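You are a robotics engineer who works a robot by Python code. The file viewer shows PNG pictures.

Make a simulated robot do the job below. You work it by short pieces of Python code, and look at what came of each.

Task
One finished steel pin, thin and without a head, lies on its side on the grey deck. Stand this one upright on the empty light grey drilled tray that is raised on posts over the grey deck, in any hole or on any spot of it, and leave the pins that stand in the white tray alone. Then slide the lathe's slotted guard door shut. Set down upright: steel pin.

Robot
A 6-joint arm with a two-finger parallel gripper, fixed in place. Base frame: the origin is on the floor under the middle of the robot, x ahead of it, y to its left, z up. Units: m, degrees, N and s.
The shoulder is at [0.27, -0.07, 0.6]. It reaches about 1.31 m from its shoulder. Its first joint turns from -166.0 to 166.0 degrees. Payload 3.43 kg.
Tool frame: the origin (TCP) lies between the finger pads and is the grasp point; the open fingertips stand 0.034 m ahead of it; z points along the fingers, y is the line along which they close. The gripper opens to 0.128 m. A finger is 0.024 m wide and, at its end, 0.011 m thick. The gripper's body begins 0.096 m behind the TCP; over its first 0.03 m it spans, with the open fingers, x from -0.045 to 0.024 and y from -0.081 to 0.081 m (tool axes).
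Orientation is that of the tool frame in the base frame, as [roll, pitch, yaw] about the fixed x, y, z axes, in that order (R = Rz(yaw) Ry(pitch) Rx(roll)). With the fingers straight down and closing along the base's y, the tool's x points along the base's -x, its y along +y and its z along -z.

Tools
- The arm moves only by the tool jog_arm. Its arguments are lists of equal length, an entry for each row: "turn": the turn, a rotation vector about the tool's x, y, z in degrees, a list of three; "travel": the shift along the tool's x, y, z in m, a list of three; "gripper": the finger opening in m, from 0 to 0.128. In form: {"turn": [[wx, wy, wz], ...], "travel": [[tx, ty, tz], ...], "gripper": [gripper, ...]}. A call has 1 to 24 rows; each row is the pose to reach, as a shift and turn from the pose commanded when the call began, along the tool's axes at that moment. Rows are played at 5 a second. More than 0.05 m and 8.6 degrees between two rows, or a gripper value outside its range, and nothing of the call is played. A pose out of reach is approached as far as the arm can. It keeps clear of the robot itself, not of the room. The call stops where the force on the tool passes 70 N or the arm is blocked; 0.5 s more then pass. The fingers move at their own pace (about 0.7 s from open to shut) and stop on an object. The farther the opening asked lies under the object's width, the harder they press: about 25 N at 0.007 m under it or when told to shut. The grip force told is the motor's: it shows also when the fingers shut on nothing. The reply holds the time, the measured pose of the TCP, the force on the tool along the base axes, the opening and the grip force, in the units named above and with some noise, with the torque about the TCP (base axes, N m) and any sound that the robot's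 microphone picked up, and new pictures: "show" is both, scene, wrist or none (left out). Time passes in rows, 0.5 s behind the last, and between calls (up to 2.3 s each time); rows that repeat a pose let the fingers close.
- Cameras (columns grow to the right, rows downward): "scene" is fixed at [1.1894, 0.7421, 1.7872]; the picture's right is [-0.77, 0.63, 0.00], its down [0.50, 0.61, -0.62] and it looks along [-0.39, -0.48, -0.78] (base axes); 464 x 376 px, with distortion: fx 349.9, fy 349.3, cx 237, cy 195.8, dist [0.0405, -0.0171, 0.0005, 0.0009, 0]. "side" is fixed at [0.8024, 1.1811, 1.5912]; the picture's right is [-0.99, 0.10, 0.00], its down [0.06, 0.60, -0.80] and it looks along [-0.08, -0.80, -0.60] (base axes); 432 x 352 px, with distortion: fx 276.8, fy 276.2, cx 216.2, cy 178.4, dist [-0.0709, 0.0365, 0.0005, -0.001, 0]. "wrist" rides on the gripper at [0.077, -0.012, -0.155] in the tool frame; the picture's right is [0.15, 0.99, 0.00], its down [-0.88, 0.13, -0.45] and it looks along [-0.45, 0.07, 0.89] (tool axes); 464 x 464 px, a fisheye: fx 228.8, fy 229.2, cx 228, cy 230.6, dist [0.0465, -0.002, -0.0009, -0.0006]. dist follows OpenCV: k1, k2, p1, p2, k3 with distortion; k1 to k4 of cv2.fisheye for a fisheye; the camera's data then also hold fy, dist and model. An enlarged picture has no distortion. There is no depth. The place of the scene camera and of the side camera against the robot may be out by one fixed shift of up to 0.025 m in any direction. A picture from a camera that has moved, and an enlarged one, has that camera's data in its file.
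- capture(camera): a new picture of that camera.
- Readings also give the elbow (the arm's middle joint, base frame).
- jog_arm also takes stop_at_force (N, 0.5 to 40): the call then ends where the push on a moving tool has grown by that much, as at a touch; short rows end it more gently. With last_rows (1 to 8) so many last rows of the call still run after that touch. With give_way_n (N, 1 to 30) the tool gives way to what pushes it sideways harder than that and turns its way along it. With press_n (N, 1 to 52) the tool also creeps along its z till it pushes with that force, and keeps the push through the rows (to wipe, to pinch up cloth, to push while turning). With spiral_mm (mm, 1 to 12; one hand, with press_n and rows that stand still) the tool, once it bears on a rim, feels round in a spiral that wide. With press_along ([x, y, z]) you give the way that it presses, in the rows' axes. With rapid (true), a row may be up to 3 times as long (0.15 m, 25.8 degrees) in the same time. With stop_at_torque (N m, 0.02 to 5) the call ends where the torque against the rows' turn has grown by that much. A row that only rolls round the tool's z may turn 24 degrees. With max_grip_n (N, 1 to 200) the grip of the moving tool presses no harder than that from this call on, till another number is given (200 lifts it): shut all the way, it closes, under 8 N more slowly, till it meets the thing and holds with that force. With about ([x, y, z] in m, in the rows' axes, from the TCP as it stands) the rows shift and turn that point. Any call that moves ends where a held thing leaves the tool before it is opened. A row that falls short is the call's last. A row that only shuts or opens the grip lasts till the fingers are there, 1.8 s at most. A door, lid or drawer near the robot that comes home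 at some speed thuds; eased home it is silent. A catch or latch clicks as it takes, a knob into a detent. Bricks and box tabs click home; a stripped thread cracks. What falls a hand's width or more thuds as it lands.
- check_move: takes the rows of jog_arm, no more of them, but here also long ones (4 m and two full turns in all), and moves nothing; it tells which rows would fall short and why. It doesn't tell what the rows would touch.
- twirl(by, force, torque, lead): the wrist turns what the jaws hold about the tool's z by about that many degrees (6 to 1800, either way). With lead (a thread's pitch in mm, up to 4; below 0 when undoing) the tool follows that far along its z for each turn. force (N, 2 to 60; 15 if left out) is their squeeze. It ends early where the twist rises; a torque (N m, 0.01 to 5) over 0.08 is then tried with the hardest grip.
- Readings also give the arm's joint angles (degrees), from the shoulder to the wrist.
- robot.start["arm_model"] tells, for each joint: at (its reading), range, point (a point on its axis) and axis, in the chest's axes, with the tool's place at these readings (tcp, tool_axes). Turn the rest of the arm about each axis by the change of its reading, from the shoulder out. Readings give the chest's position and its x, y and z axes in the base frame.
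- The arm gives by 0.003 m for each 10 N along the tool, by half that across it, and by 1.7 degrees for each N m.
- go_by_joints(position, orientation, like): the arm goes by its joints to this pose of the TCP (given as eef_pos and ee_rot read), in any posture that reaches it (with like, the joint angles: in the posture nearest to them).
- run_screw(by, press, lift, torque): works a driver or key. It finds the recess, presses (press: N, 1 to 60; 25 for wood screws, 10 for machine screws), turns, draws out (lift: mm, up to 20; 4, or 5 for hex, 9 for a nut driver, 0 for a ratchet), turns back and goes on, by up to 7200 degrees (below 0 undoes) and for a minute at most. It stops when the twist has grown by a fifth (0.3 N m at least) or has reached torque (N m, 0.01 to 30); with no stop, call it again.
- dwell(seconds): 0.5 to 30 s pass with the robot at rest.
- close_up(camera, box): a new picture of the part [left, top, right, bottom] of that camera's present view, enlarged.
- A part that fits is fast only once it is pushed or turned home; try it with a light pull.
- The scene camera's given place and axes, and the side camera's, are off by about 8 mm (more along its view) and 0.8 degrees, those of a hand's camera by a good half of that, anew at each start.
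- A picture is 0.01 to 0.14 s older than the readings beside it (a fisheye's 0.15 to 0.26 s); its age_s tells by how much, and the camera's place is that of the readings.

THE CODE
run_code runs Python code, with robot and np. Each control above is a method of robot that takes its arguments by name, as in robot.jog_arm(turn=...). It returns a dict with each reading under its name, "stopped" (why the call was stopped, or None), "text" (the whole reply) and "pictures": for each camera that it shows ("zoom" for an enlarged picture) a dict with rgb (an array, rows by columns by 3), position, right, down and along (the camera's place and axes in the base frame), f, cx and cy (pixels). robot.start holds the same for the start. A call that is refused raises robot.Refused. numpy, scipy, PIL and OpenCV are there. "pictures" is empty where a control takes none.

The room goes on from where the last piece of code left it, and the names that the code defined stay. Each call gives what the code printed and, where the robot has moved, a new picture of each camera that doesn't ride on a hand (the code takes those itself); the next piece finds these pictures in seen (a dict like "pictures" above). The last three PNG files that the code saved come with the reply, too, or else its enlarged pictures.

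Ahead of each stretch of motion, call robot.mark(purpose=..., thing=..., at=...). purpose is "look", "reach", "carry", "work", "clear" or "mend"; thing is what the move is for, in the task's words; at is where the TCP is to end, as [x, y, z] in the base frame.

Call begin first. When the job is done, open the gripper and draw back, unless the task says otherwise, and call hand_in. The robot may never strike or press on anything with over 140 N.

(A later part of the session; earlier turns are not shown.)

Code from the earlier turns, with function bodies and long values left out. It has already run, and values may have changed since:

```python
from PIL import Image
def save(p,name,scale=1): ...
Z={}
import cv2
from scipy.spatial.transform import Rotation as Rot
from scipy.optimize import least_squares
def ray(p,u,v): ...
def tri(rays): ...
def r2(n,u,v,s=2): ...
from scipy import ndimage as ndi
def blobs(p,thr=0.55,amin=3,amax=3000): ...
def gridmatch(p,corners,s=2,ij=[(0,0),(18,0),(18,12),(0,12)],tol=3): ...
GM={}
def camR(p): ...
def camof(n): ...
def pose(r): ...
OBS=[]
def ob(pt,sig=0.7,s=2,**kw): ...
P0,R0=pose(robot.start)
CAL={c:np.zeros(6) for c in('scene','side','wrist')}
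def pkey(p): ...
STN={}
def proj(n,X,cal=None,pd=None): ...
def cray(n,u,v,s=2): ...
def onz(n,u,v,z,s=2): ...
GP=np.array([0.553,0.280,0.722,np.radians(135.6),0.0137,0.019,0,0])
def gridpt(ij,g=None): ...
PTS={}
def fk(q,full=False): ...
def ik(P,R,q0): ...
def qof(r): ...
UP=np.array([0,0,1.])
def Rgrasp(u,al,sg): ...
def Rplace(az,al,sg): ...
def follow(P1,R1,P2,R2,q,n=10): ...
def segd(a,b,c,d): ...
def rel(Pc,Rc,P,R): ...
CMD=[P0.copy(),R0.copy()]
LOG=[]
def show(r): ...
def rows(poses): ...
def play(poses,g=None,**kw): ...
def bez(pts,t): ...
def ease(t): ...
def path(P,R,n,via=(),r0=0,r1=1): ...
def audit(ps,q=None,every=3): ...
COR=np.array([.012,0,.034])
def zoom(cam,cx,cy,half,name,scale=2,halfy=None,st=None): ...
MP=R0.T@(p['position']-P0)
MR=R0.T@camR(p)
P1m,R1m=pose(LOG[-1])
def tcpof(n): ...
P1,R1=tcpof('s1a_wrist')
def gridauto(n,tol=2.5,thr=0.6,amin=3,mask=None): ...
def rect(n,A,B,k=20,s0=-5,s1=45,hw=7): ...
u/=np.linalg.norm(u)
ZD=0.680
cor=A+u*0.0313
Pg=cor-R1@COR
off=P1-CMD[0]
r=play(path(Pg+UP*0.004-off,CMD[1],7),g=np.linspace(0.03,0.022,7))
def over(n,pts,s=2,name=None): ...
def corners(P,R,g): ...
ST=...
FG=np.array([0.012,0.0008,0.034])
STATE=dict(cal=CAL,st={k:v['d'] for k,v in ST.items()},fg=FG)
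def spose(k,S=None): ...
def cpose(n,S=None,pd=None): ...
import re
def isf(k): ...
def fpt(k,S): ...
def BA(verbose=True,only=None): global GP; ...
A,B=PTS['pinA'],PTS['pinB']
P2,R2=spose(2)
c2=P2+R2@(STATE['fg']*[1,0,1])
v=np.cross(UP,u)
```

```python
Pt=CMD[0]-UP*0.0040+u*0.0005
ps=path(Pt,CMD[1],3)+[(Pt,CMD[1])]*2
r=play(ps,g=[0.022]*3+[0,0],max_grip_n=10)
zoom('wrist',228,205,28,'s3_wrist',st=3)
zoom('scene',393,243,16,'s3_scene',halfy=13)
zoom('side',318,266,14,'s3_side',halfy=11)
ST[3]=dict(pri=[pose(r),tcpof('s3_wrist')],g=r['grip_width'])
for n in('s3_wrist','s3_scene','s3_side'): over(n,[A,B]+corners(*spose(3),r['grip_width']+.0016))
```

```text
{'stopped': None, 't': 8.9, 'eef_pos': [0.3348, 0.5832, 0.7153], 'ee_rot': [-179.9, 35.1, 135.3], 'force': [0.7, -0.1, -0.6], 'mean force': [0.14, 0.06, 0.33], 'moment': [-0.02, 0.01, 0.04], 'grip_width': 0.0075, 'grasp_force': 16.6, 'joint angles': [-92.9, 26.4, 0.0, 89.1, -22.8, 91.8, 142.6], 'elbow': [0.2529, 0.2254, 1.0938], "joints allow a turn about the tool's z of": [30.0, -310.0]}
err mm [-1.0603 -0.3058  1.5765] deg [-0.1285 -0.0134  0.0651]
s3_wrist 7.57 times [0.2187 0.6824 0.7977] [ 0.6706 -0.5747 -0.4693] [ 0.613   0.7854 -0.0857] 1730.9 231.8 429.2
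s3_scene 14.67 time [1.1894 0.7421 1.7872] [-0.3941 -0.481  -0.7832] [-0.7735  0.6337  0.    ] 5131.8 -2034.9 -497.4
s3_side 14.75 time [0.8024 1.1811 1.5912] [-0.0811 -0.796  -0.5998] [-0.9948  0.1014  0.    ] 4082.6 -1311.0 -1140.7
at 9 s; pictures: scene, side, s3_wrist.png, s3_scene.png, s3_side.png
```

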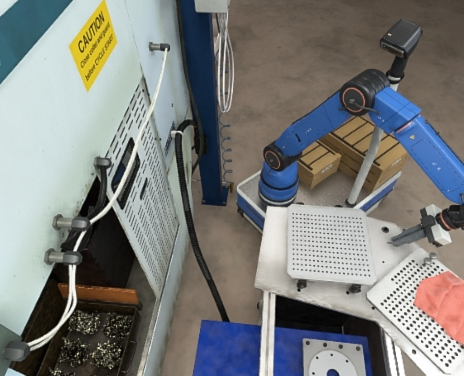

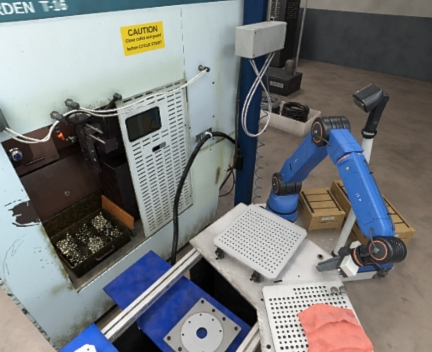

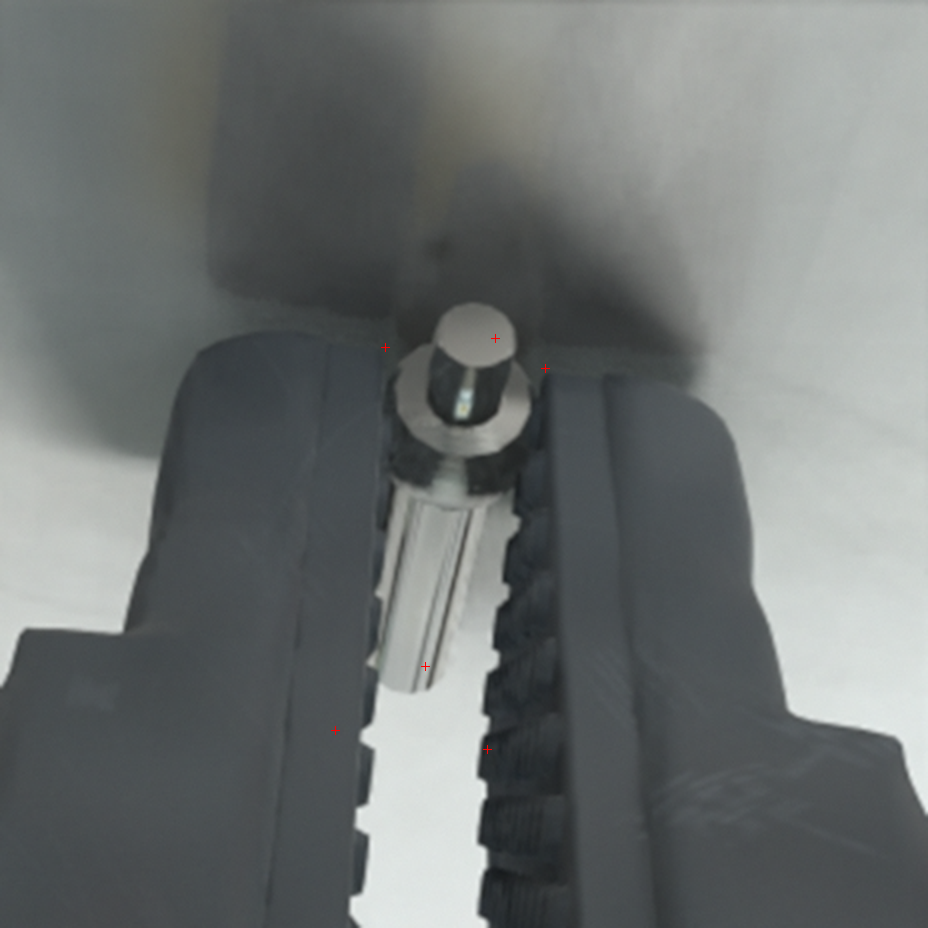

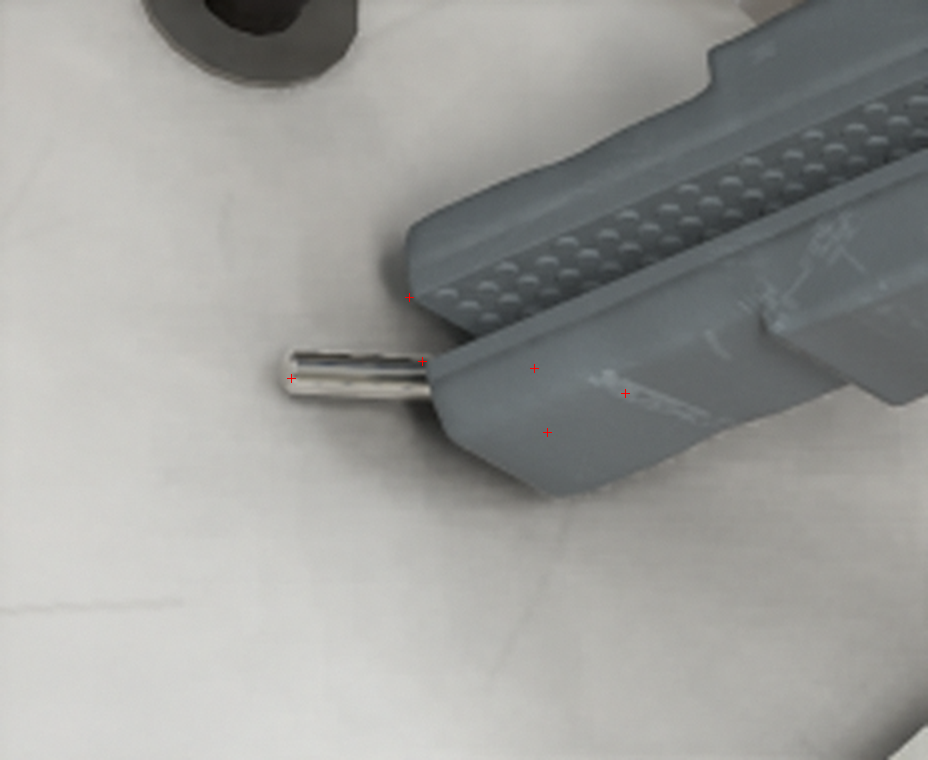

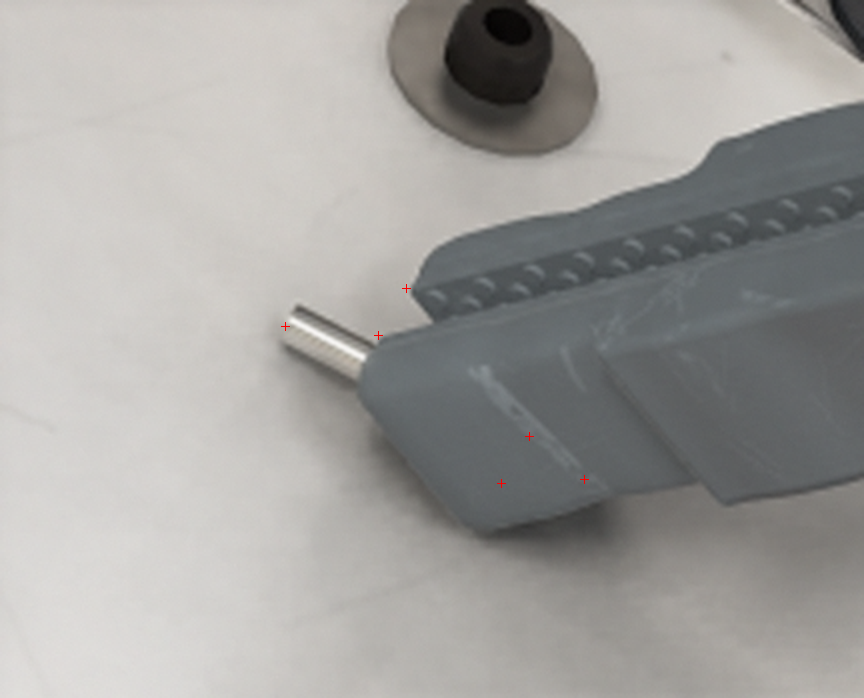

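```python
P3=P2+(-UP*0.0036+u*0.0005)+v*0.0007;R3=Rot.from_euler('xyz',[-179.9,35.15,135.25],degrees=True).as_matrix()
At=R3.T@(A-P3);Bt=R3.T@(B-P3);print(At*1000,Bt*1000);At[1]=Bt[1]=0
d=(Bt-At)/np.linalg.norm(Bt-At);ALP=np.degrees(np.arctan2(-d[2],d[0]));print(ALP)
print(proj('s3_wrist',np.array([spose(3)[0]+spose(3)[1]@t for t in(At,Bt)]))*2+.5)
AZ=100;Rp=Rplace(AZ,ALP,1);print(Rp@d)
HIJ=[16,8];H=gridpt(HIJ)[0];print(H)
Ph=H+UP*0.010-Rp@At
ps=path(Ph,Rp,22,via=[CMD[0]+np.array([0.0,0,0.13]),Ph+np.array([-0.02,0,0.09])],r0=0.08,r1=0.95)
audit(ps,every=2)
for P,R in ps[::2]:
    print((P+R@At).round(3),np.array(corners(P,R,0.03))[:,2].min().round(3))
```

```text
[-14.6427   0.5569  50.7193] [15.9586  0.576  25.8196]
39.13450247291345
[[409.5582 665.1169]
 [475.0567 338.1649]]
[ 0. -0.  1.]
[0.5147 0.5291 0.7347]
0 [0.336 0.583 0.716] [-93.  27.  89. -23.  92. 143.] elb [0.256 0.226 1.092] wr [0.234 0.685 0.922]
2 [0.337 0.583 0.733] [-93.  26.  88. -22.  92. 142.] elb [0.258 0.218 1.097] wr [0.237 0.682 0.941]
4 [0.344 0.58  0.76 ] [-91.  23.  88. -20.  90. 142.] elb [0.266 0.191 1.111] wr [0.256 0.663 0.98 ]
6 [0.36  0.571 0.79 ] [-88.  18.  90. -16.  85. 143.] elb [0.278 0.148 1.131] wr [0.293 0.626 1.026]
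8 [0.386 0.558 0.816] [-83.  12.  93. -10.  77. 142.] elb [0.29  0.092 1.15 ] wr [0.346 0.571 1.064]
10 [0.42  0.541 0.833] [-77.   6.  99.  -2.  66. 138.] elb [0.296 0.035 1.164] wr [0.406 0.505 1.081]
12 [0.455 0.525 0.838] [-69.   2. 105.  10.  55. 131.] elb [ 0.293 -0.011  1.171] wr [0.462 0.438 1.074]
14 [0.485 0.512 0.832] [-62.  -1. 111.  26.  46. 119.] elb [ 0.288 -0.038  1.173] wr [0.507 0.38  1.045]
16 [0.505 0.503 0.817] [-57.  -2. 117.  45.  41. 104.] elb [ 0.286 -0.047  1.174] wr [0.535 0.339 1.004]
18 [0.516 0.5   0.801] [-54.  -1. 122.  60.  38.  91.] elb [ 0.289 -0.045  1.174] wr [0.549 0.315 0.967]
20 [0.52  0.499 0.79 ] [-53.  -1. 123.  67.  38.  85.] elb [ 0.293 -0.041  1.173] wr [0.553 0.308 0.948]
21 [0.52  0.499 0.788] [-53.  -1. 124.  67.  38.  85.] elb [ 0.294 -0.04   1.173] wr [0.554 0.308 0.947]
max step 0.020764677568667744 7.1603669501903 every row is in reach
[0.365 0.555 0.683] 0.681
[0.366 0.554 0.699] 0.698
[0.37  0.553 0.722] 0.724
[0.382 0.55  0.747] 0.753
[0.403 0.543 0.768] 0.78
[0.43  0.536 0.782] 0.797
[0.46  0.53  0.786] 0.801
[0.485 0.526 0.781] 0.795
[0.502 0.526 0.77 ] 0.783
[0.511 0.528 0.756] 0.769
[0.514 0.529 0.746] 0.759
at 9 s; pictures: scene, side
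```

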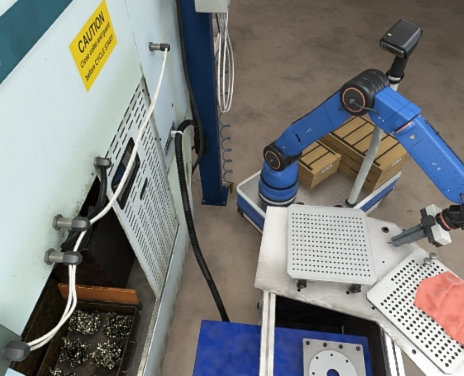

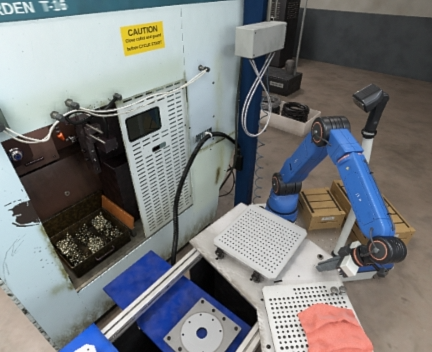

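```python
robot.mark(purpose='carry',thing='steel pin',at=[float(a) for a in Ph-UP*0.018])
r=play(ps,g=0)
zoom('wrist',228,205,28,'s4_wrist',st=4)
ST[4]=dict(pri=[pose(r),tcpof('s4_wrist')],g=0.0075)
def rawpx(cam,X):
    n='p_'+cam;o,R=cpose(n);p=robot.start['pictures'][cam];q=(X-o)@R
    K=np.array([[p['f'],0,p['cx']],[0,p['fy'],p['cy']],[0,0,1.]])
    return cv2.projectPoints(q[None],np.zeros(3),np.zeros(3),K,np.array(p['dist'],float))[0].ravel()
def look(cam,X,half,name,scale=2):
    c=rawpx(cam,X);return zoom(cam,int(round(c[0])),int(round(c[1])),half,name,halfy=int(half*.8),scale=scale)
look('scene',H+UP*.02,20,'s4_scene');look('side',H+UP*.02,18,'s4_side')
P4,R4=spose(4)
for n in('s4_wrist','s4_scene','s4_side'): over(n,[H,P4+R4@At,P4+R4@Bt]+corners(P4,R4,.009))
```

```text
{'stopped': None, 't': 14.0, 'eef_pos': [0.5183, 0.4986, 0.7889], 'ee_rot': [179.8, -50.9, 100.0], 'force': [-1.0, 0.4, -0.4], 'moment': [0.03, 0.03, 0.01], 'grip_width': 0.0075, 'grasp_force': 15.7, 'joint angles': [-53.3, -1.0, 0.0, 123.4, 66.4, 37.9, 85.2], 'elbow': [0.2897, -0.0413, 1.1716], "joints allow a turn about the tool's z of": [80.0, -250.0]}
err mm [-1.5806 -0.8209  0.8001] deg [ 0.0559 -0.1183 -0.1552]
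s4_wrist 7.57 times [0.5184 0.4269 0.9462] [-0.0026  0.4126 -0.9109] [0.9581 0.262  0.116 ] 1730.9 231.8 429.2
s4_scene 11.75 time [1.1894 0.7421 1.7872] [-0.3941 -0.481  -0.7832] [-0.7735  0.6337  0.    ] 4109.8 -1191.0 -455.2
s4_side 11.74 time [0.8024 1.1811 1.5912] [-0.0811 -0.796  -0.5998] [-0.9948  0.1014  0.    ] 3249.3 -505.4 -698.8
at 14 s; pictures: scene, side, s4_wrist.png, s4_scene.png, s4_side.png
```

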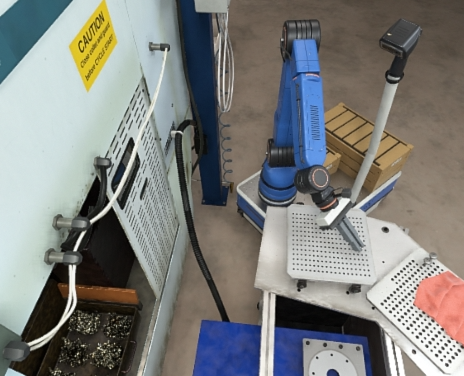

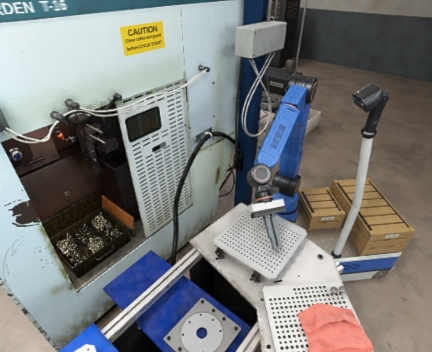

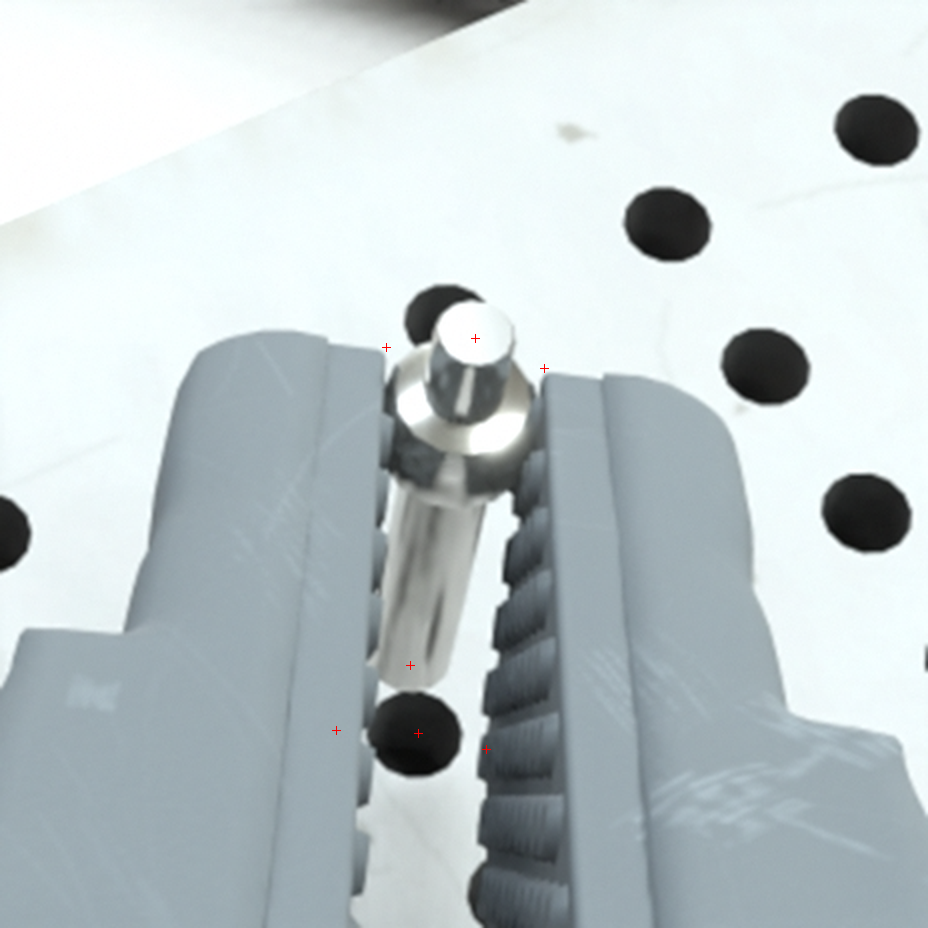

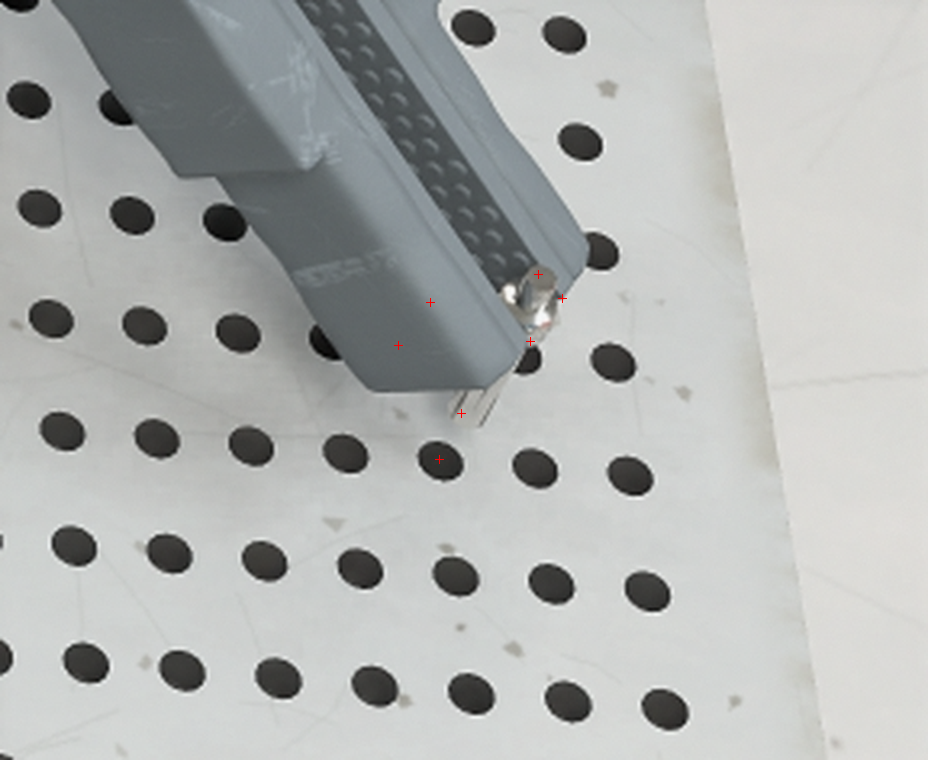

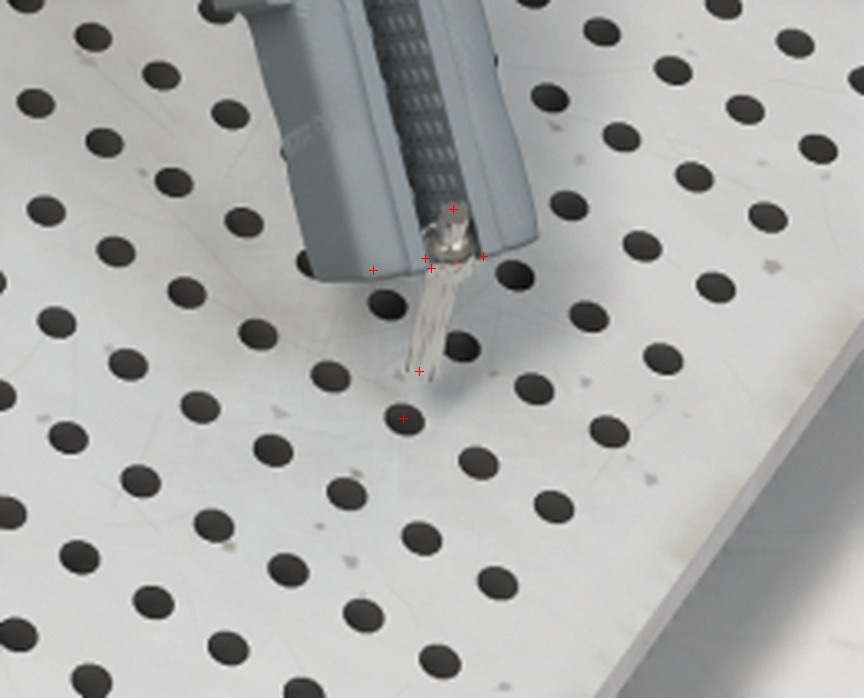

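```python
zoom('wrist',250,210,100,'s4a_wrist',st=4,scale=0)
def clean(n,tol,amin=8,thr=0.55):
    g=np.asarray(Z[n]['rgb']).astype(float).mean(2);bg=np.percentile(g,75);m=g<thr*bg
    lab,k=ndi.label(m);G=np.array([(i,j) for i in range(19) for j in range(13)],float);X=gridpt(G);P=proj(n,X);res=[]
    for ij,x,q in zip(G,X,P):
        if not(3<q[0]<g.shape[1]-4 and 3<q[1]<g.shape[0]-4): continue
        l=lab[int(round(q[1])),int(round(q[0]))]
        if l==0: continue
        mm=lab==l;a=mm.sum();J=abs(np.linalg.det(np.r_[proj(n,x+[.001,0,0])-proj(n,x),proj(n,x+[0,.001,0])-proj(n,x)]))
        dia=np.sqrt(a/J*4/np.pi)
        if not 5.2<dia<6.8 or mm[0].any() or mm[-1].any() or mm[:,0].any() or mm[:,-1].any(): continue
        c=ndi.center_of_mass(mm)
        if np.hypot(c[1]-q[0],c[0]-q[1])<tol: res.append((*ij,c[1],c[0],dia))
    res=np.array(res);md=np.median(res[:,4]);res=res[abs(res[:,4]-md)<0.15];print(n,len(res),md);return res
for n in('s4a_wrist','s4_wrist','s4_scene','s4_side'): GM[n]=clean(n,5)
ob('B4',1,s4_wrist=(475,333),s4_scene=(539,275),s4_side=(454,211))
BA(only=['B4'])
H=gridpt(HIJ)[0];print(H,(PTS['B4']-H)*1000)
look('scene',H+UP*.018,11,'s4b_scene',scale=0);look('side',H+UP*.018,11,'s4b_side',scale=0)
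def enh(im,lo=100,hi=230): return np.clip((im.astype(float)-lo)*255/(hi-lo),0,255).astype(np.uint8)
B4=PTS['B4'];A4=B4-UP*0.0394
Image.fromarray(np.vstack([enh(rect(n,A4,B4,s0=-5),90,250) for n in('s4b_scene','s4b_side','s4_wrist')])).save('a.png')
```

```text
s4a_wrist 1.98 times [0.5184 0.4269 0.9462] [-0.0026  0.4126 -0.9109] [0.9581 0.262  0.116 ] 453.1 174.3 285.6
s4a_wrist 42 5.816563956794508
s4_wrist 4 6.325561158720654
s4_scene 28 6.29363988941869
s4_side 45 6.199484947254539
cost 227.5000846729407 fg [11.8473  0.8199 33.7521]
scene [-0.0141 -0.0145  0.0133] [-0.3891 -0.1603  0.0789]
side [-0.0065 -0.0117  0.0133] [-0.0037 -0.0479 -0.1767]
wrist [0.003 0.001 0.003] [-0.1938 -0.4229  0.6003]
grid [ 0.5632  0.2736  0.7345  2.3635  0.0134  0.0185 -0.     -0.0001] 135.42027279067432 [13.3889 18.4974] sd [0.0003 0.0003 0.0004]
st 0 [0.6251 0.1983 1.0802] [ 179.9612    0.1099 -179.9966] [ 0.0726  0.1535 -0.0428  0.6764 -0.1731  0.0602 -0.1225]
st 1 [0.3354 0.5833 0.7658] [-179.6913   35.005   135.4092] [ 0.0673 -0.445  -0.5836 -0.1503  0.0248 -1.6721  0.0897]
st 2 [0.3354 0.5842 0.7188] [-179.8895   35.2172  135.2001] [-0.8277  0.6755 -0.374   0.6941 -1.1115  0.9011  0.0383]
st 3 [0.3349 0.583  0.7155] [-179.9086   35.1434  135.2168] [ 0.1153 -0.1986  0.1777 -0.4459 -0.6253 -1.3655  0.    ]
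st 4 [0.5185 0.4987 0.7894] [179.8468 -50.8723 100.014 ] [ 0.1646  0.0599  0.5406 -0.5665  0.4234  0.8786 -0.    ]
B4 [0.5132 0.5289 0.7851] [0.0003 0.0003 0.0004]
[('p_scene', 'dcorner', array([-0.1,  1.1])), ('s2_side', 'f2b', array([-1.5, -2.3]))]
t_scene [0.0686 0.0903]
t_side [0.0524 0.0865]
t_wrist [0.0273 0.028 ]
s1d_wrist [0.2535 0.1457]
s4a_wrist [0.1138 0.105 ]
s4_wrist [0.0459 0.0999]
s4_scene [0.0752 0.0899]
s4_side [0.1792 0.2449]
[0.5145 0.5294 0.7345] [-1.2526 -0.518  50.6422]
s4b_scene 15.66 time [1.1894 0.7421 1.7872] [-0.3941 -0.481  -0.7832] [-0.7735  0.6337  0.    ] 5479.7 -1666.6 -685.8
s4b_side 15.05 time [0.8024 1.1811 1.5912] [-0.0811 -0.796  -0.5998] [-0.9948  0.1014  0.    ] 4166.7 -707.8 -945.4
at 14 s; pictures: a.png
```

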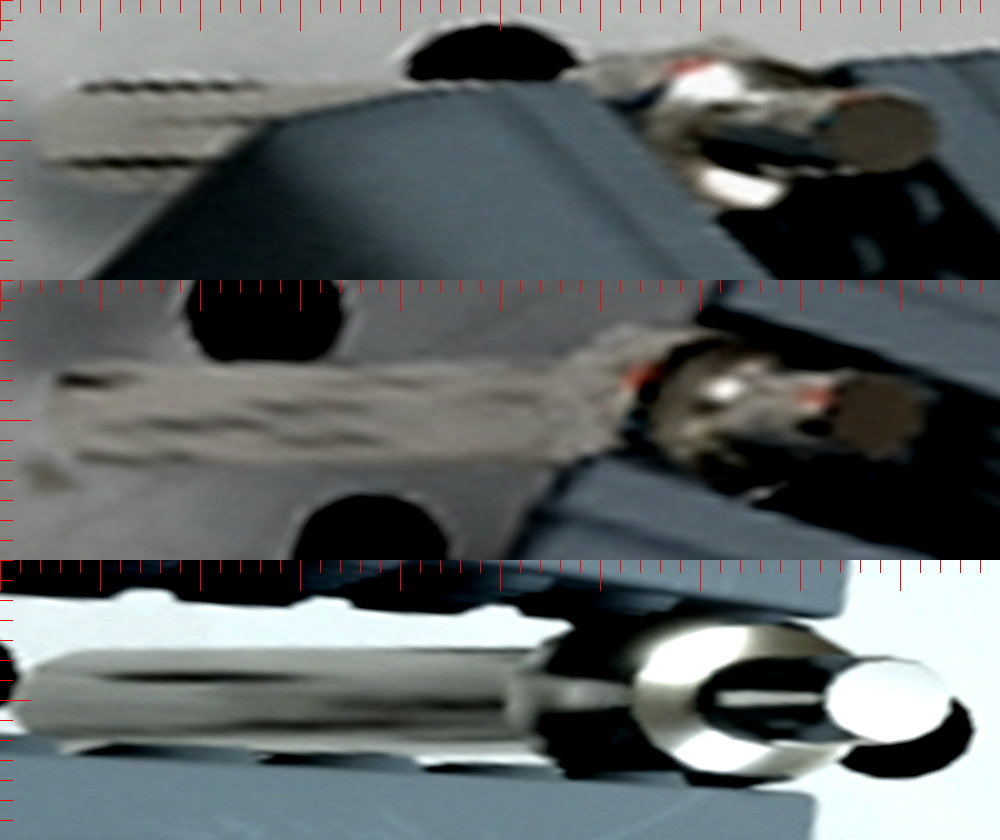

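```python
r=play(path(CMD[0]+np.array([0.0013,0,-0.0096]),CMD[1],4),g=0)
def station(k,r,g):
    zoom('wrist',228,205,28,f's{k}_wrist',st=k,scale=0);zoom('wrist',250,210,100,f's{k}a_wrist',st=k,scale=0)
    ST[k]=dict(pri=[pose(r),tcpof(f's{k}_wrist')],g=g)
    look('scene',H+UP*.015,20,f's{k}_scene',scale=0);look('side',H+UP*.015,18,f's{k}_side',scale=0)
    GM[f's{k}a_wrist']=clean(f's{k}a_wrist',6)
    BA(False)
station(5,r,0.0075)
H=gridpt(HIJ)[0];P4,R4=spose(4);B4=PTS['B4']+[0,.0001,0];A4=B4-UP*0.0394+[0,.00045,0]
At=R4.T@(A4-P4);Bt=R4.T@(B4-P4);print(At*1000,Bt*1000)
P5,R5=spose(5);A5=P5+R5@At;B5=P5+R5@Bt;print('tip-H',(A5-H)*1000,(B5-H)*1000)
def ring(c,r,n=12): return [c+r*np.array([np.cos(a),np.sin(a),0]) for a in np.linspace(0,2*np.pi,n,endpoint=False)]
over('s5_wrist',ring(A5,.0026)+[B5]);over('s5_scene',[B5]);over('s5_side',[B5])
```

```text
{'stopped': None, 't': 15.1, 'eef_pos': [0.5194, 0.4986, 0.7798], 'ee_rot': [179.8, -50.9, 100.0], 'force': [1.1, -0.4, 0.2], 'moment': [-0.02, 0.01, 0.0], 'grip_width': 0.0074, 'grasp_force': 16.4, 'joint angles': [-53.2, -0.4, 0.0, 124.0, 67.8, 37.6, 83.3], 'elbow': [0.2943, -0.0394, 1.1713], "joints allow a turn about the tool's z of": [90.0, -250.0]}
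err mm [-1.7806 -0.8209  1.3001] deg [ 0.0559 -0.1183 -0.1552]
s5_wrist 7.57 times [0.5202 0.4281 0.9377] [-0.005   0.4116 -0.9113] [0.9582 0.2626 0.1133] 1730.9 231.8 429.2
s5a_wrist 1.98 times [0.5202 0.4281 0.9377] [-0.005   0.4116 -0.9113] [0.9582 0.2626 0.1133] 453.1 174.3 285.6
s5_scene 11.75 time [1.1894 0.7421 1.7872] [-0.3941 -0.481  -0.7832] [-0.7735  0.6337  0.    ] 4109.8 -1191.0 -466.8
s5_side 11.77 time [0.8024 1.1811 1.5912] [-0.0811 -0.796  -0.5998] [-0.9948  0.1014  0.    ] 3256.8 -494.7 -700.8
s5a_wrist 47 5.88818823917341
[-14.1716   0.0496  51.8766] [16.1151  0.0296 26.672 ]
tip-H [0.5664 1.3943 2.5648] [ 0.5714  0.9896 41.9653]
at 15 s; pictures: scene, side, s5_wrist.png, s5_scene.png, s5_side.png
```

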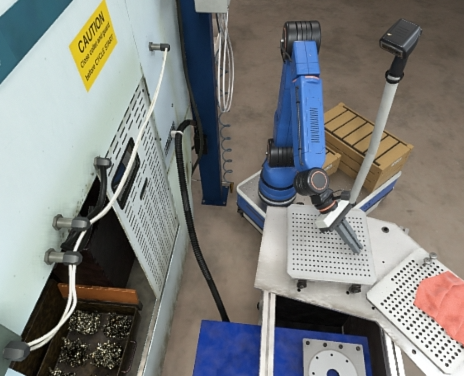

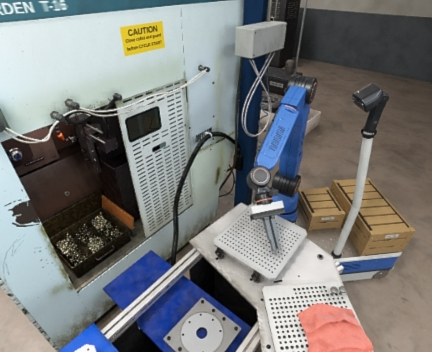

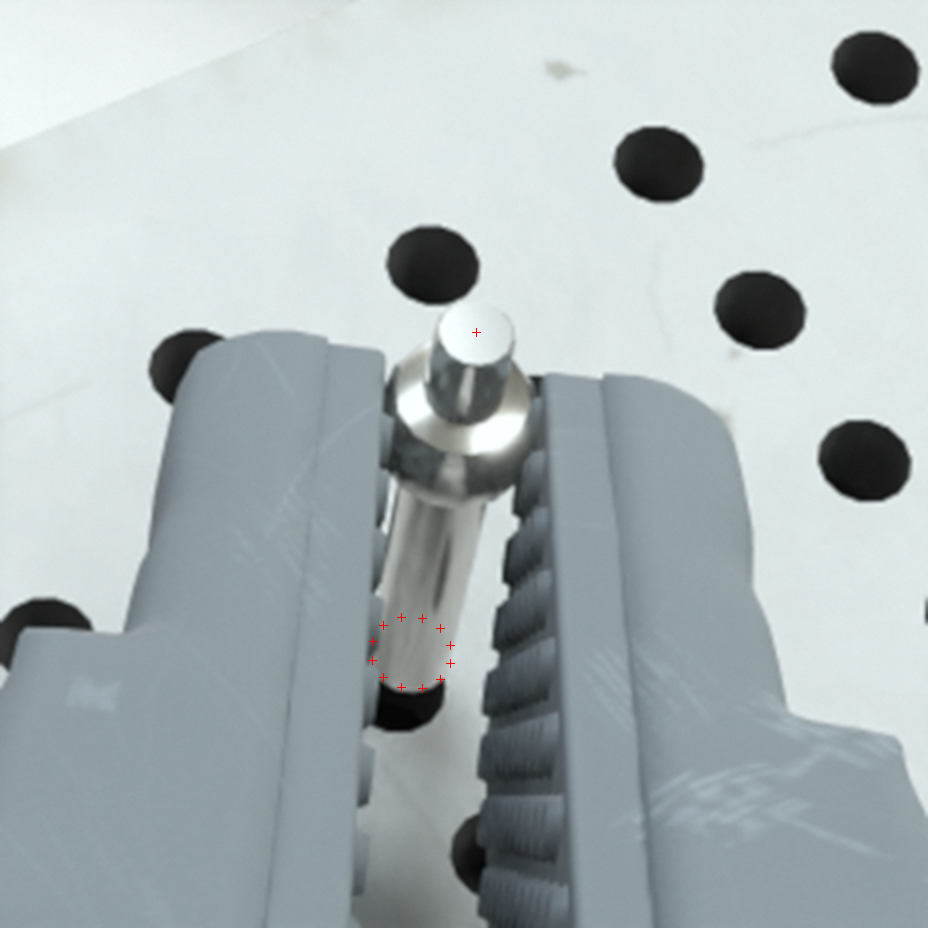

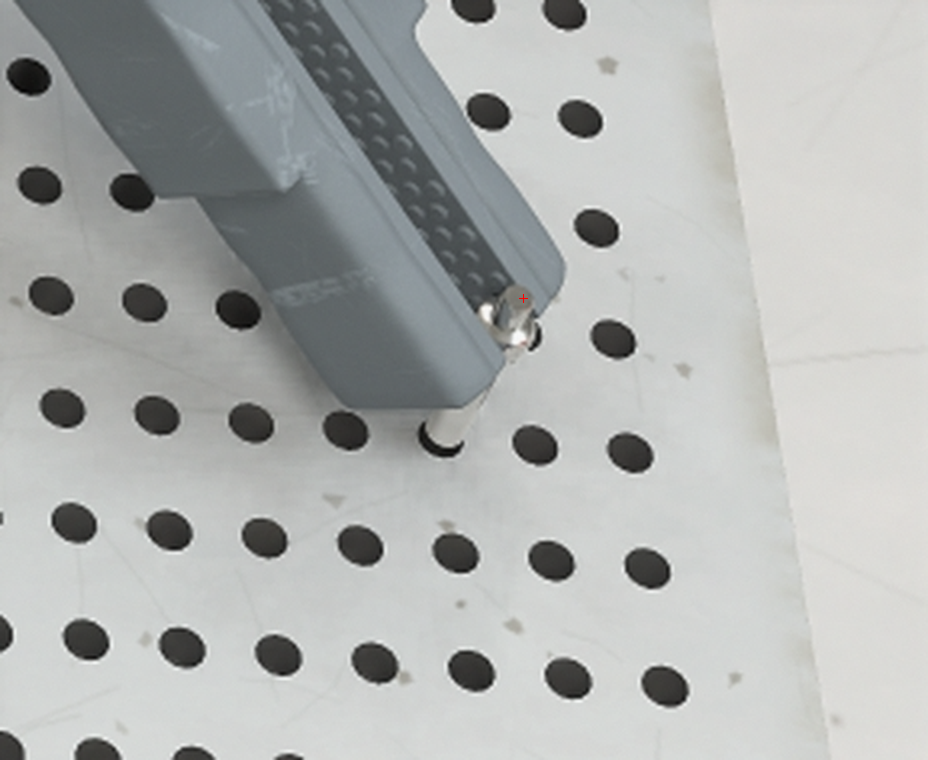

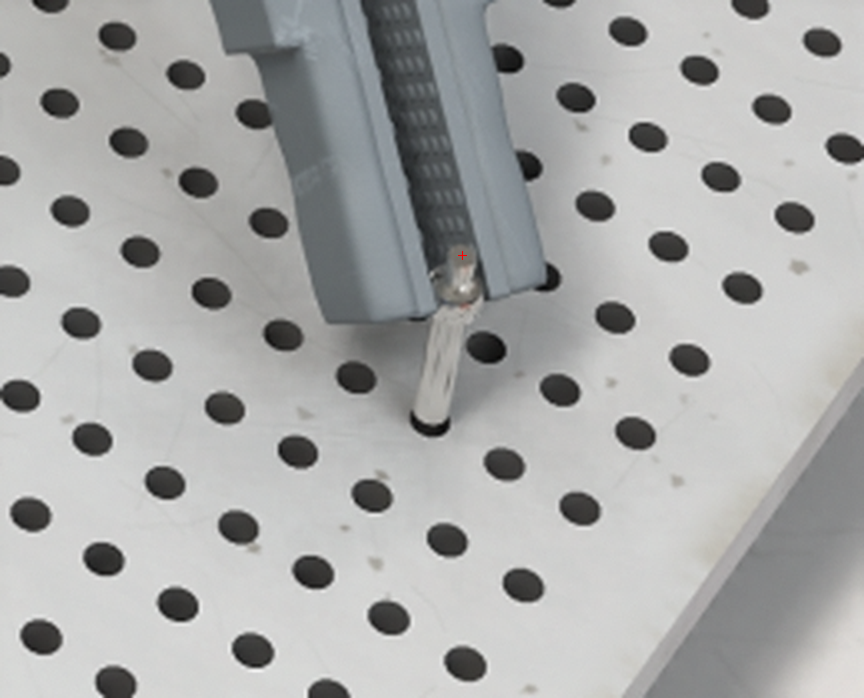

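```python
look('scene',H+UP*.012,11,'s5b_scene',scale=0);look('side',H+UP*.012,11,'s5b_side',scale=0)
def plan(n,c,k=30,hw=8,sh=(0,0)):
    X,Y=np.meshgrid(np.arange(-hw*k,hw*k)/k/1000,-np.arange(-hw*k,hw*k)/k/1000)
    q=(proj(n,(c+np.stack([X,Y,0*X],-1)).reshape(-1,3))+sh).reshape(*X.shape,2).astype(np.float32)
    im=cv2.remap(np.asarray(Z[n]['rgb']).astype(np.uint8),q[...,0],q[...,1],cv2.INTER_CUBIC)
    cv2.circle(im,(hw*k,hw*k),int(3.15*k),(0,255,0),1)
    o,_=cpose(n);d=(c-o)[:2]/(o-c)[2]
    cv2.line(im,(int(hw*k-d[0]*k*8),int(hw*k+d[1]*k*8)),(int(hw*k+d[0]*k*8),int(hw*k-d[1]*k*8)),(0,255,0),1)
    return im,d
def tipview(ns,tip,k=30,hw=7):
    ims=[]
    for n in ns:
        m=clean(n,8);sh=(m[:,2:4]-proj(n,gridpt(m[:,:2]))).mean(0);im,d=plan(n,H,k,hw,sh);print(sh,d)
        c=np.array(tip[:2])+d*tip[2];cv2.circle(im,(int(hw*k+c[0]*k),int(hw*k-c[1]*k)),int(2.55*k),(255,0,0),1);ims.append(im)
    Image.fromarray(np.hstack(ims)).save('a.png')
tipview(['s5b_scene','s5b_side','s5_wrist'],[0.6,1.0,2.5])
```

```text
s5b_scene 15.66 time [1.1894 0.7421 1.7872] [-0.3941 -0.481  -0.7832] [-0.7735  0.6337  0.    ] 5479.7 -1666.0 -701.3
s5b_side 15.05 time [0.8024 1.1811 1.5912] [-0.0811 -0.796  -0.5998] [-0.9948  0.1014  0.    ] 4166.7 -692.6 -960.0
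s5b_scene 14 6.295030565289421
[0.4363 0.6787] [-0.6404 -0.1795]
s5b_side 23 6.234951279104462
[0.6877 0.8787] [-0.3407 -0.7383]
s5_wrist 5 6.340337811954282
[0.9248 1.0005] [-0.0467  0.4977]
at 15 s; pictures: a.png
```

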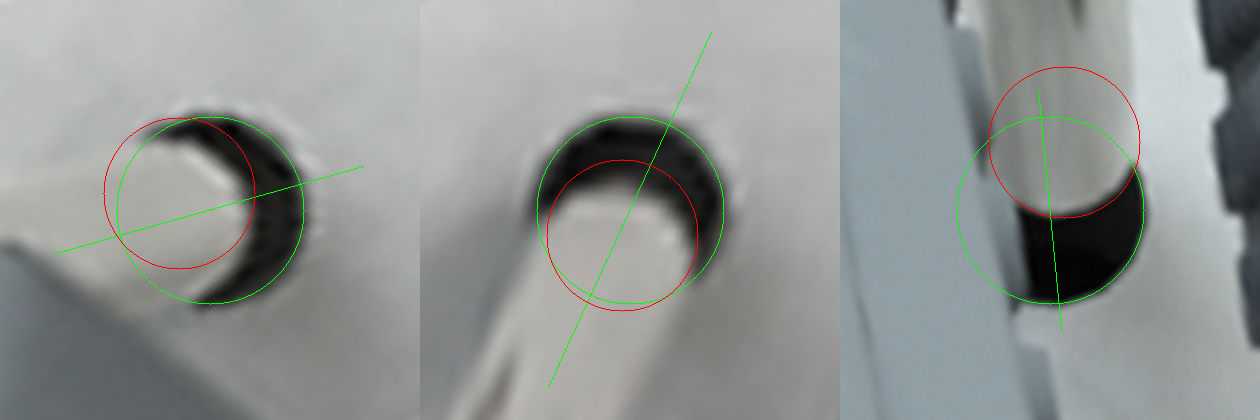

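```python
ps=[(CMD[0]+np.array([-0.0005,-0.0007,-z/1000]),CMD[1]) for z in np.linspace(1.0,12.5,11)]
r=play(ps,g=0,stop_at_force=2.5)
station(6,r,0.0075)
P6,R6=spose(6);print('tip-H',(P6+R6@At-H)*1000,(P6+R6@Bt-H)*1000)
over('s6_wrist',[P6+R6@Bt]);over('s6_scene',[P6+R6@Bt]);over('s6_side',[P6+R6@Bt])
```

```text
t: 18.0
eef_pos: [0.5193, 0.4979, 0.7701]
ee_rot: [179.8, -50.9, 100.0]
force: [-0.3, 0.1, -0.8]
moment: [0.01, 0.04, -0.01]
grip_width: 0.0075
grasp_force: 16.5
joint angles: [-53.1, 0.0, 0.0, 125.0, 69.5, 37.1, 81.1]
elbow: [0.2966, -0.033, 1.1731]
joints allow a turn about the tool's z of: [90.0, -250.0]
chest position: [0.2719, -0.001, 0.5994]
chest axes: [[1.0, 0.0, -0.0013], [0.0, 1.0, -0.0002], [0.0013, 0.0002, 1.0]]
stopped in row 11: the force on the tool changed by as much as was asked; the commanded pose now lies on the row's line, as far along as the tool got
err mm [0. 0. 0.] deg [0. 0. 0.]
s6_wrist 7.57 times [0.5201 0.4249 0.9259] [-0.0034  0.4118 -0.9113] [0.9582 0.2621 0.1149] 1730.9 231.8 429.2
s6a_wrist 1.98 times [0.5201 0.4249 0.9259] [-0.0034  0.4118 -0.9113] [0.9582 0.2621 0.1149] 453.1 174.3 285.6
s6_scene 11.75 time [1.1894 0.7421 1.7872] [-0.3941 -0.481  -0.7832] [-0.7735  0.6337  0.    ] 4109.8 -1191.0 -466.8
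s6_side 11.77 time [0.8024 1.1811 1.5912] [-0.0811 -0.796  -0.5998] [-0.9948  0.1014  0.    ] 3256.8 -494.7 -700.8
s6a_wrist 49 5.9214243927086985
tip-H [ 0.0558 -0.6489 -9.3134] [ 0.0493 -1.0803 30.0868]
at 18 s; pictures: scene, side, s6_wrist.png, s6_scene.png, s6_side.png
```

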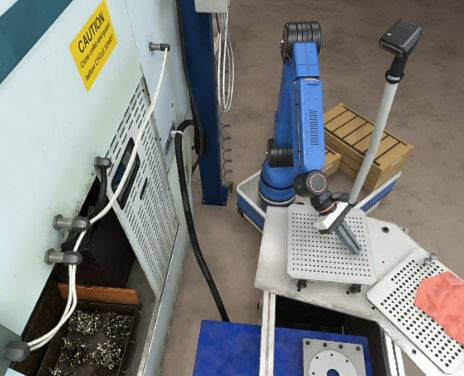

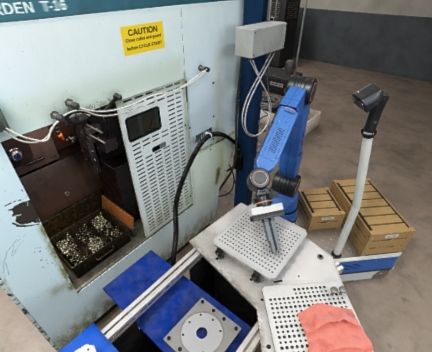

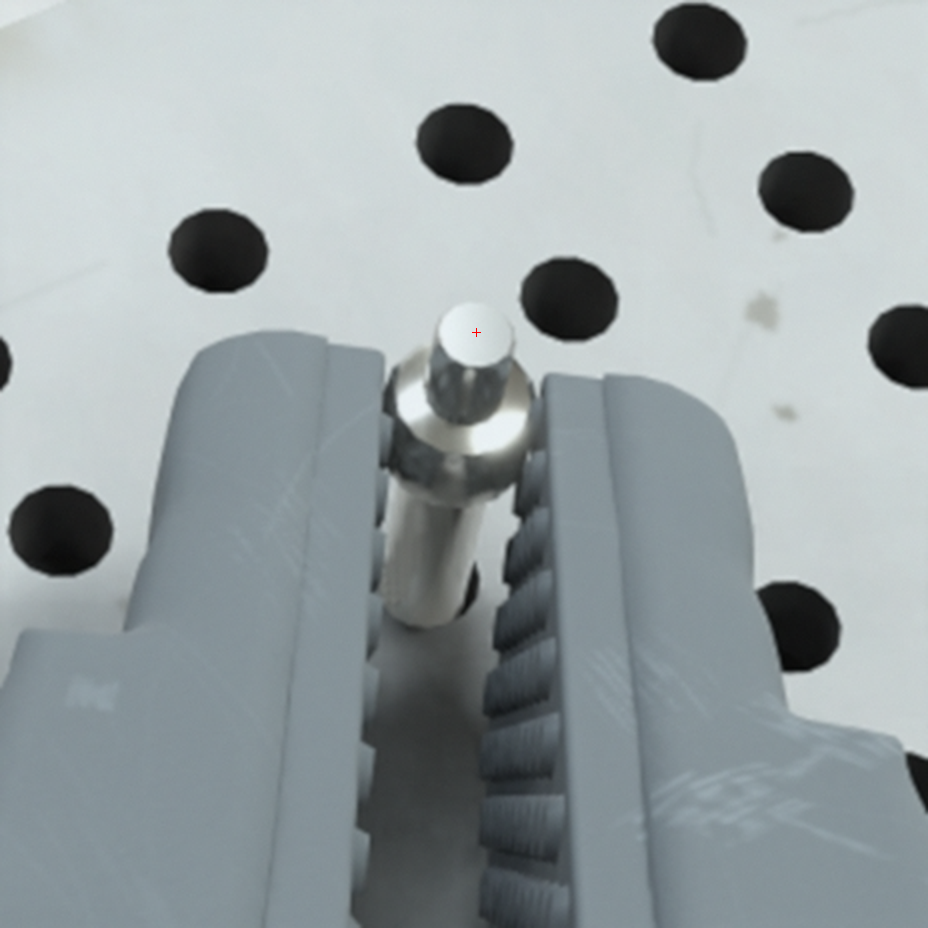

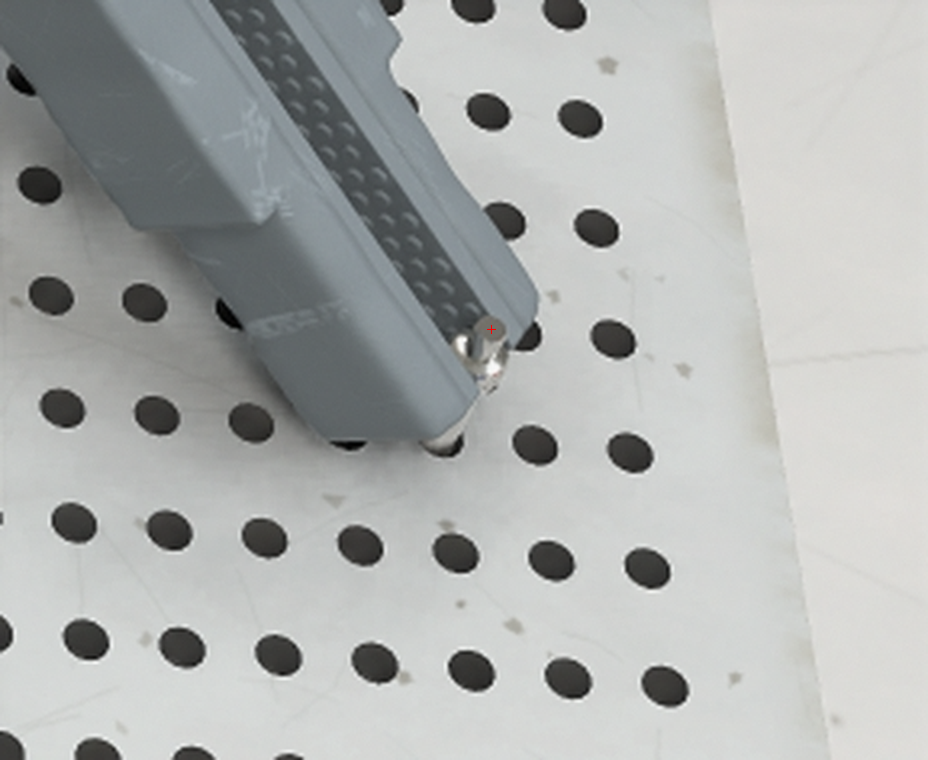

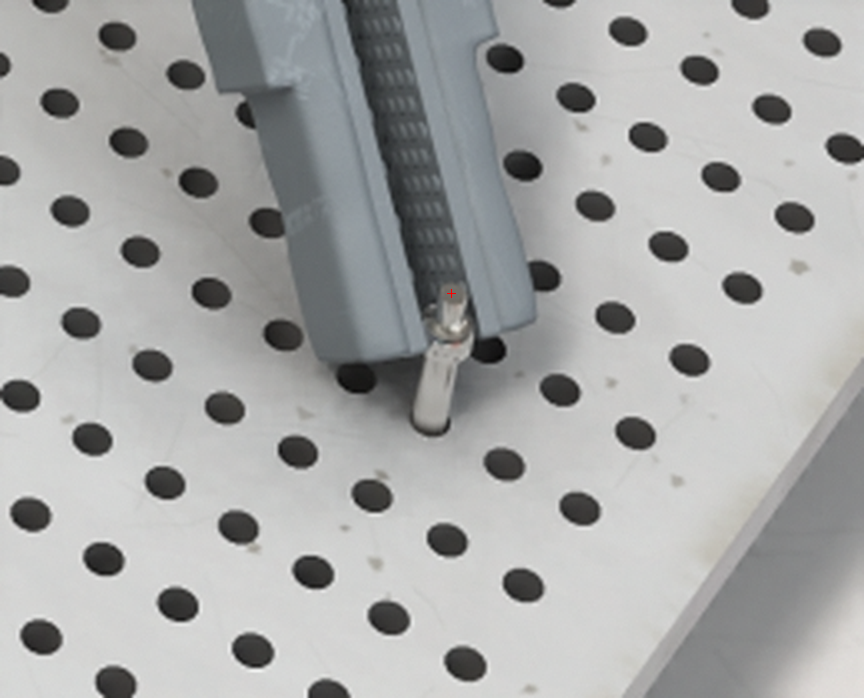

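```python
print({k:PTS[k] for k in PTS if k.startswith('dscrew') or k in('doorBL','frameBR','pscrew','hhL','hhR')})
D0=PTS['dscrew'].copy();D0[2]=0
e=PTS['doorBL']-PTS['dscrewL'];e[2]=0;e/=np.linalg.norm(e);nn=np.cross(UP,e);print(e,nn)
def drect(n,s0,s1,z0,z1,k=1000,off=0,grid=0.05):
    S,Zz=np.meshgrid(np.arange(s0*k,s1*k)/k,np.arange(z1*k,z0*k,-1)/k)
    X=D0+S[...,None]*e+Zz[...,None]*UP+nn*off;q=proj(n,X.reshape(-1,3)).reshape(*S.shape,2).astype(np.float32)
    im=cv2.remap(np.asarray(Z[n]['rgb']).astype(np.uint8),q[...,0],q[...,1],cv2.INTER_CUBIC)
    if grid:
        for s in np.arange(np.ceil(s0/grid),s1/grid)*grid:
            x=int(round((s-s0)*k));cv2.line(im,(x,0),(x,12),(255,0,0),1);cv2.putText(im,'%.2f'%s,(x-14,24),0,.35,(255,0,0))
        for z in np.arange(np.ceil(z0/grid),z1/grid)*grid:
            y=int(round((z1-z)*k));cv2.line(im,(0,y),(12,y),(255,0,0),1);cv2.putText(im,'%.2f'%z,(14,y+4),0,.35,(255,0,0))
    return im
Image.fromarray(np.hstack([drect(n,-0.03,0.37,0.8,1.02,1500,off=-0.002) for n in('d_side3','d_scene3')])).save('a.png')
zoom('side',100,190,100,'d_side5',halfy=120,scale=0);zoom('scene',100,235,100,'d_scene6',halfy=140,scale=0)
Image.fromarray(np.hstack([drect(n,-0.1,0.95,0.3,1.35,600,grid=.1) for n in('d_side5','d_scene6')])).save('b.png')
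zoom('side',65,165,65,'d_side6',halfy=70)
```

```text
{'doorBL': array([1.0935, 0.0915, 0.3951]), 'dscrew': array([ 0.8364, -0.1615,  0.9538]), 'dscrewL': array([ 0.8355, -0.1615,  0.4691]), 'dscrewM': array([ 0.8365, -0.1615,  0.6794]), 'dscrewT': array([ 0.8366, -0.1622,  1.1478]), 'frameBR': array([ 0.8232, -0.1651,  0.3873]), 'hhL': array([0.9992, 0.0046, 0.9102]), 'hhR': array([ 0.936 , -0.0689,  0.9022]), 'pscrew': array([ 0.8139, -0.1725,  0.931 ])}
[0.7139 0.7003 0.    ] [-0.7003  0.7139  0.    ]
d_side5 1.41 times [0.8024 1.1811 1.5912] [-0.0811 -0.796  -0.5998] [-0.9948  0.1014  0.    ] 389.2 322.7 157.8
d_scene6 1.37 times [1.1894 0.7421 1.7872] [-0.3941 -0.481  -0.7832] [-0.7735  0.6337  0.    ] 478.0 323.7 137.4
d_side6 2.42 times [0.8024 1.1811 1.5912] [-0.0811 -0.796  -0.5998] [-0.9948  0.1014  0.    ] 668.5 554.4 208.4
at 18 s; pictures: a.png, b.png, d_side6.png
```

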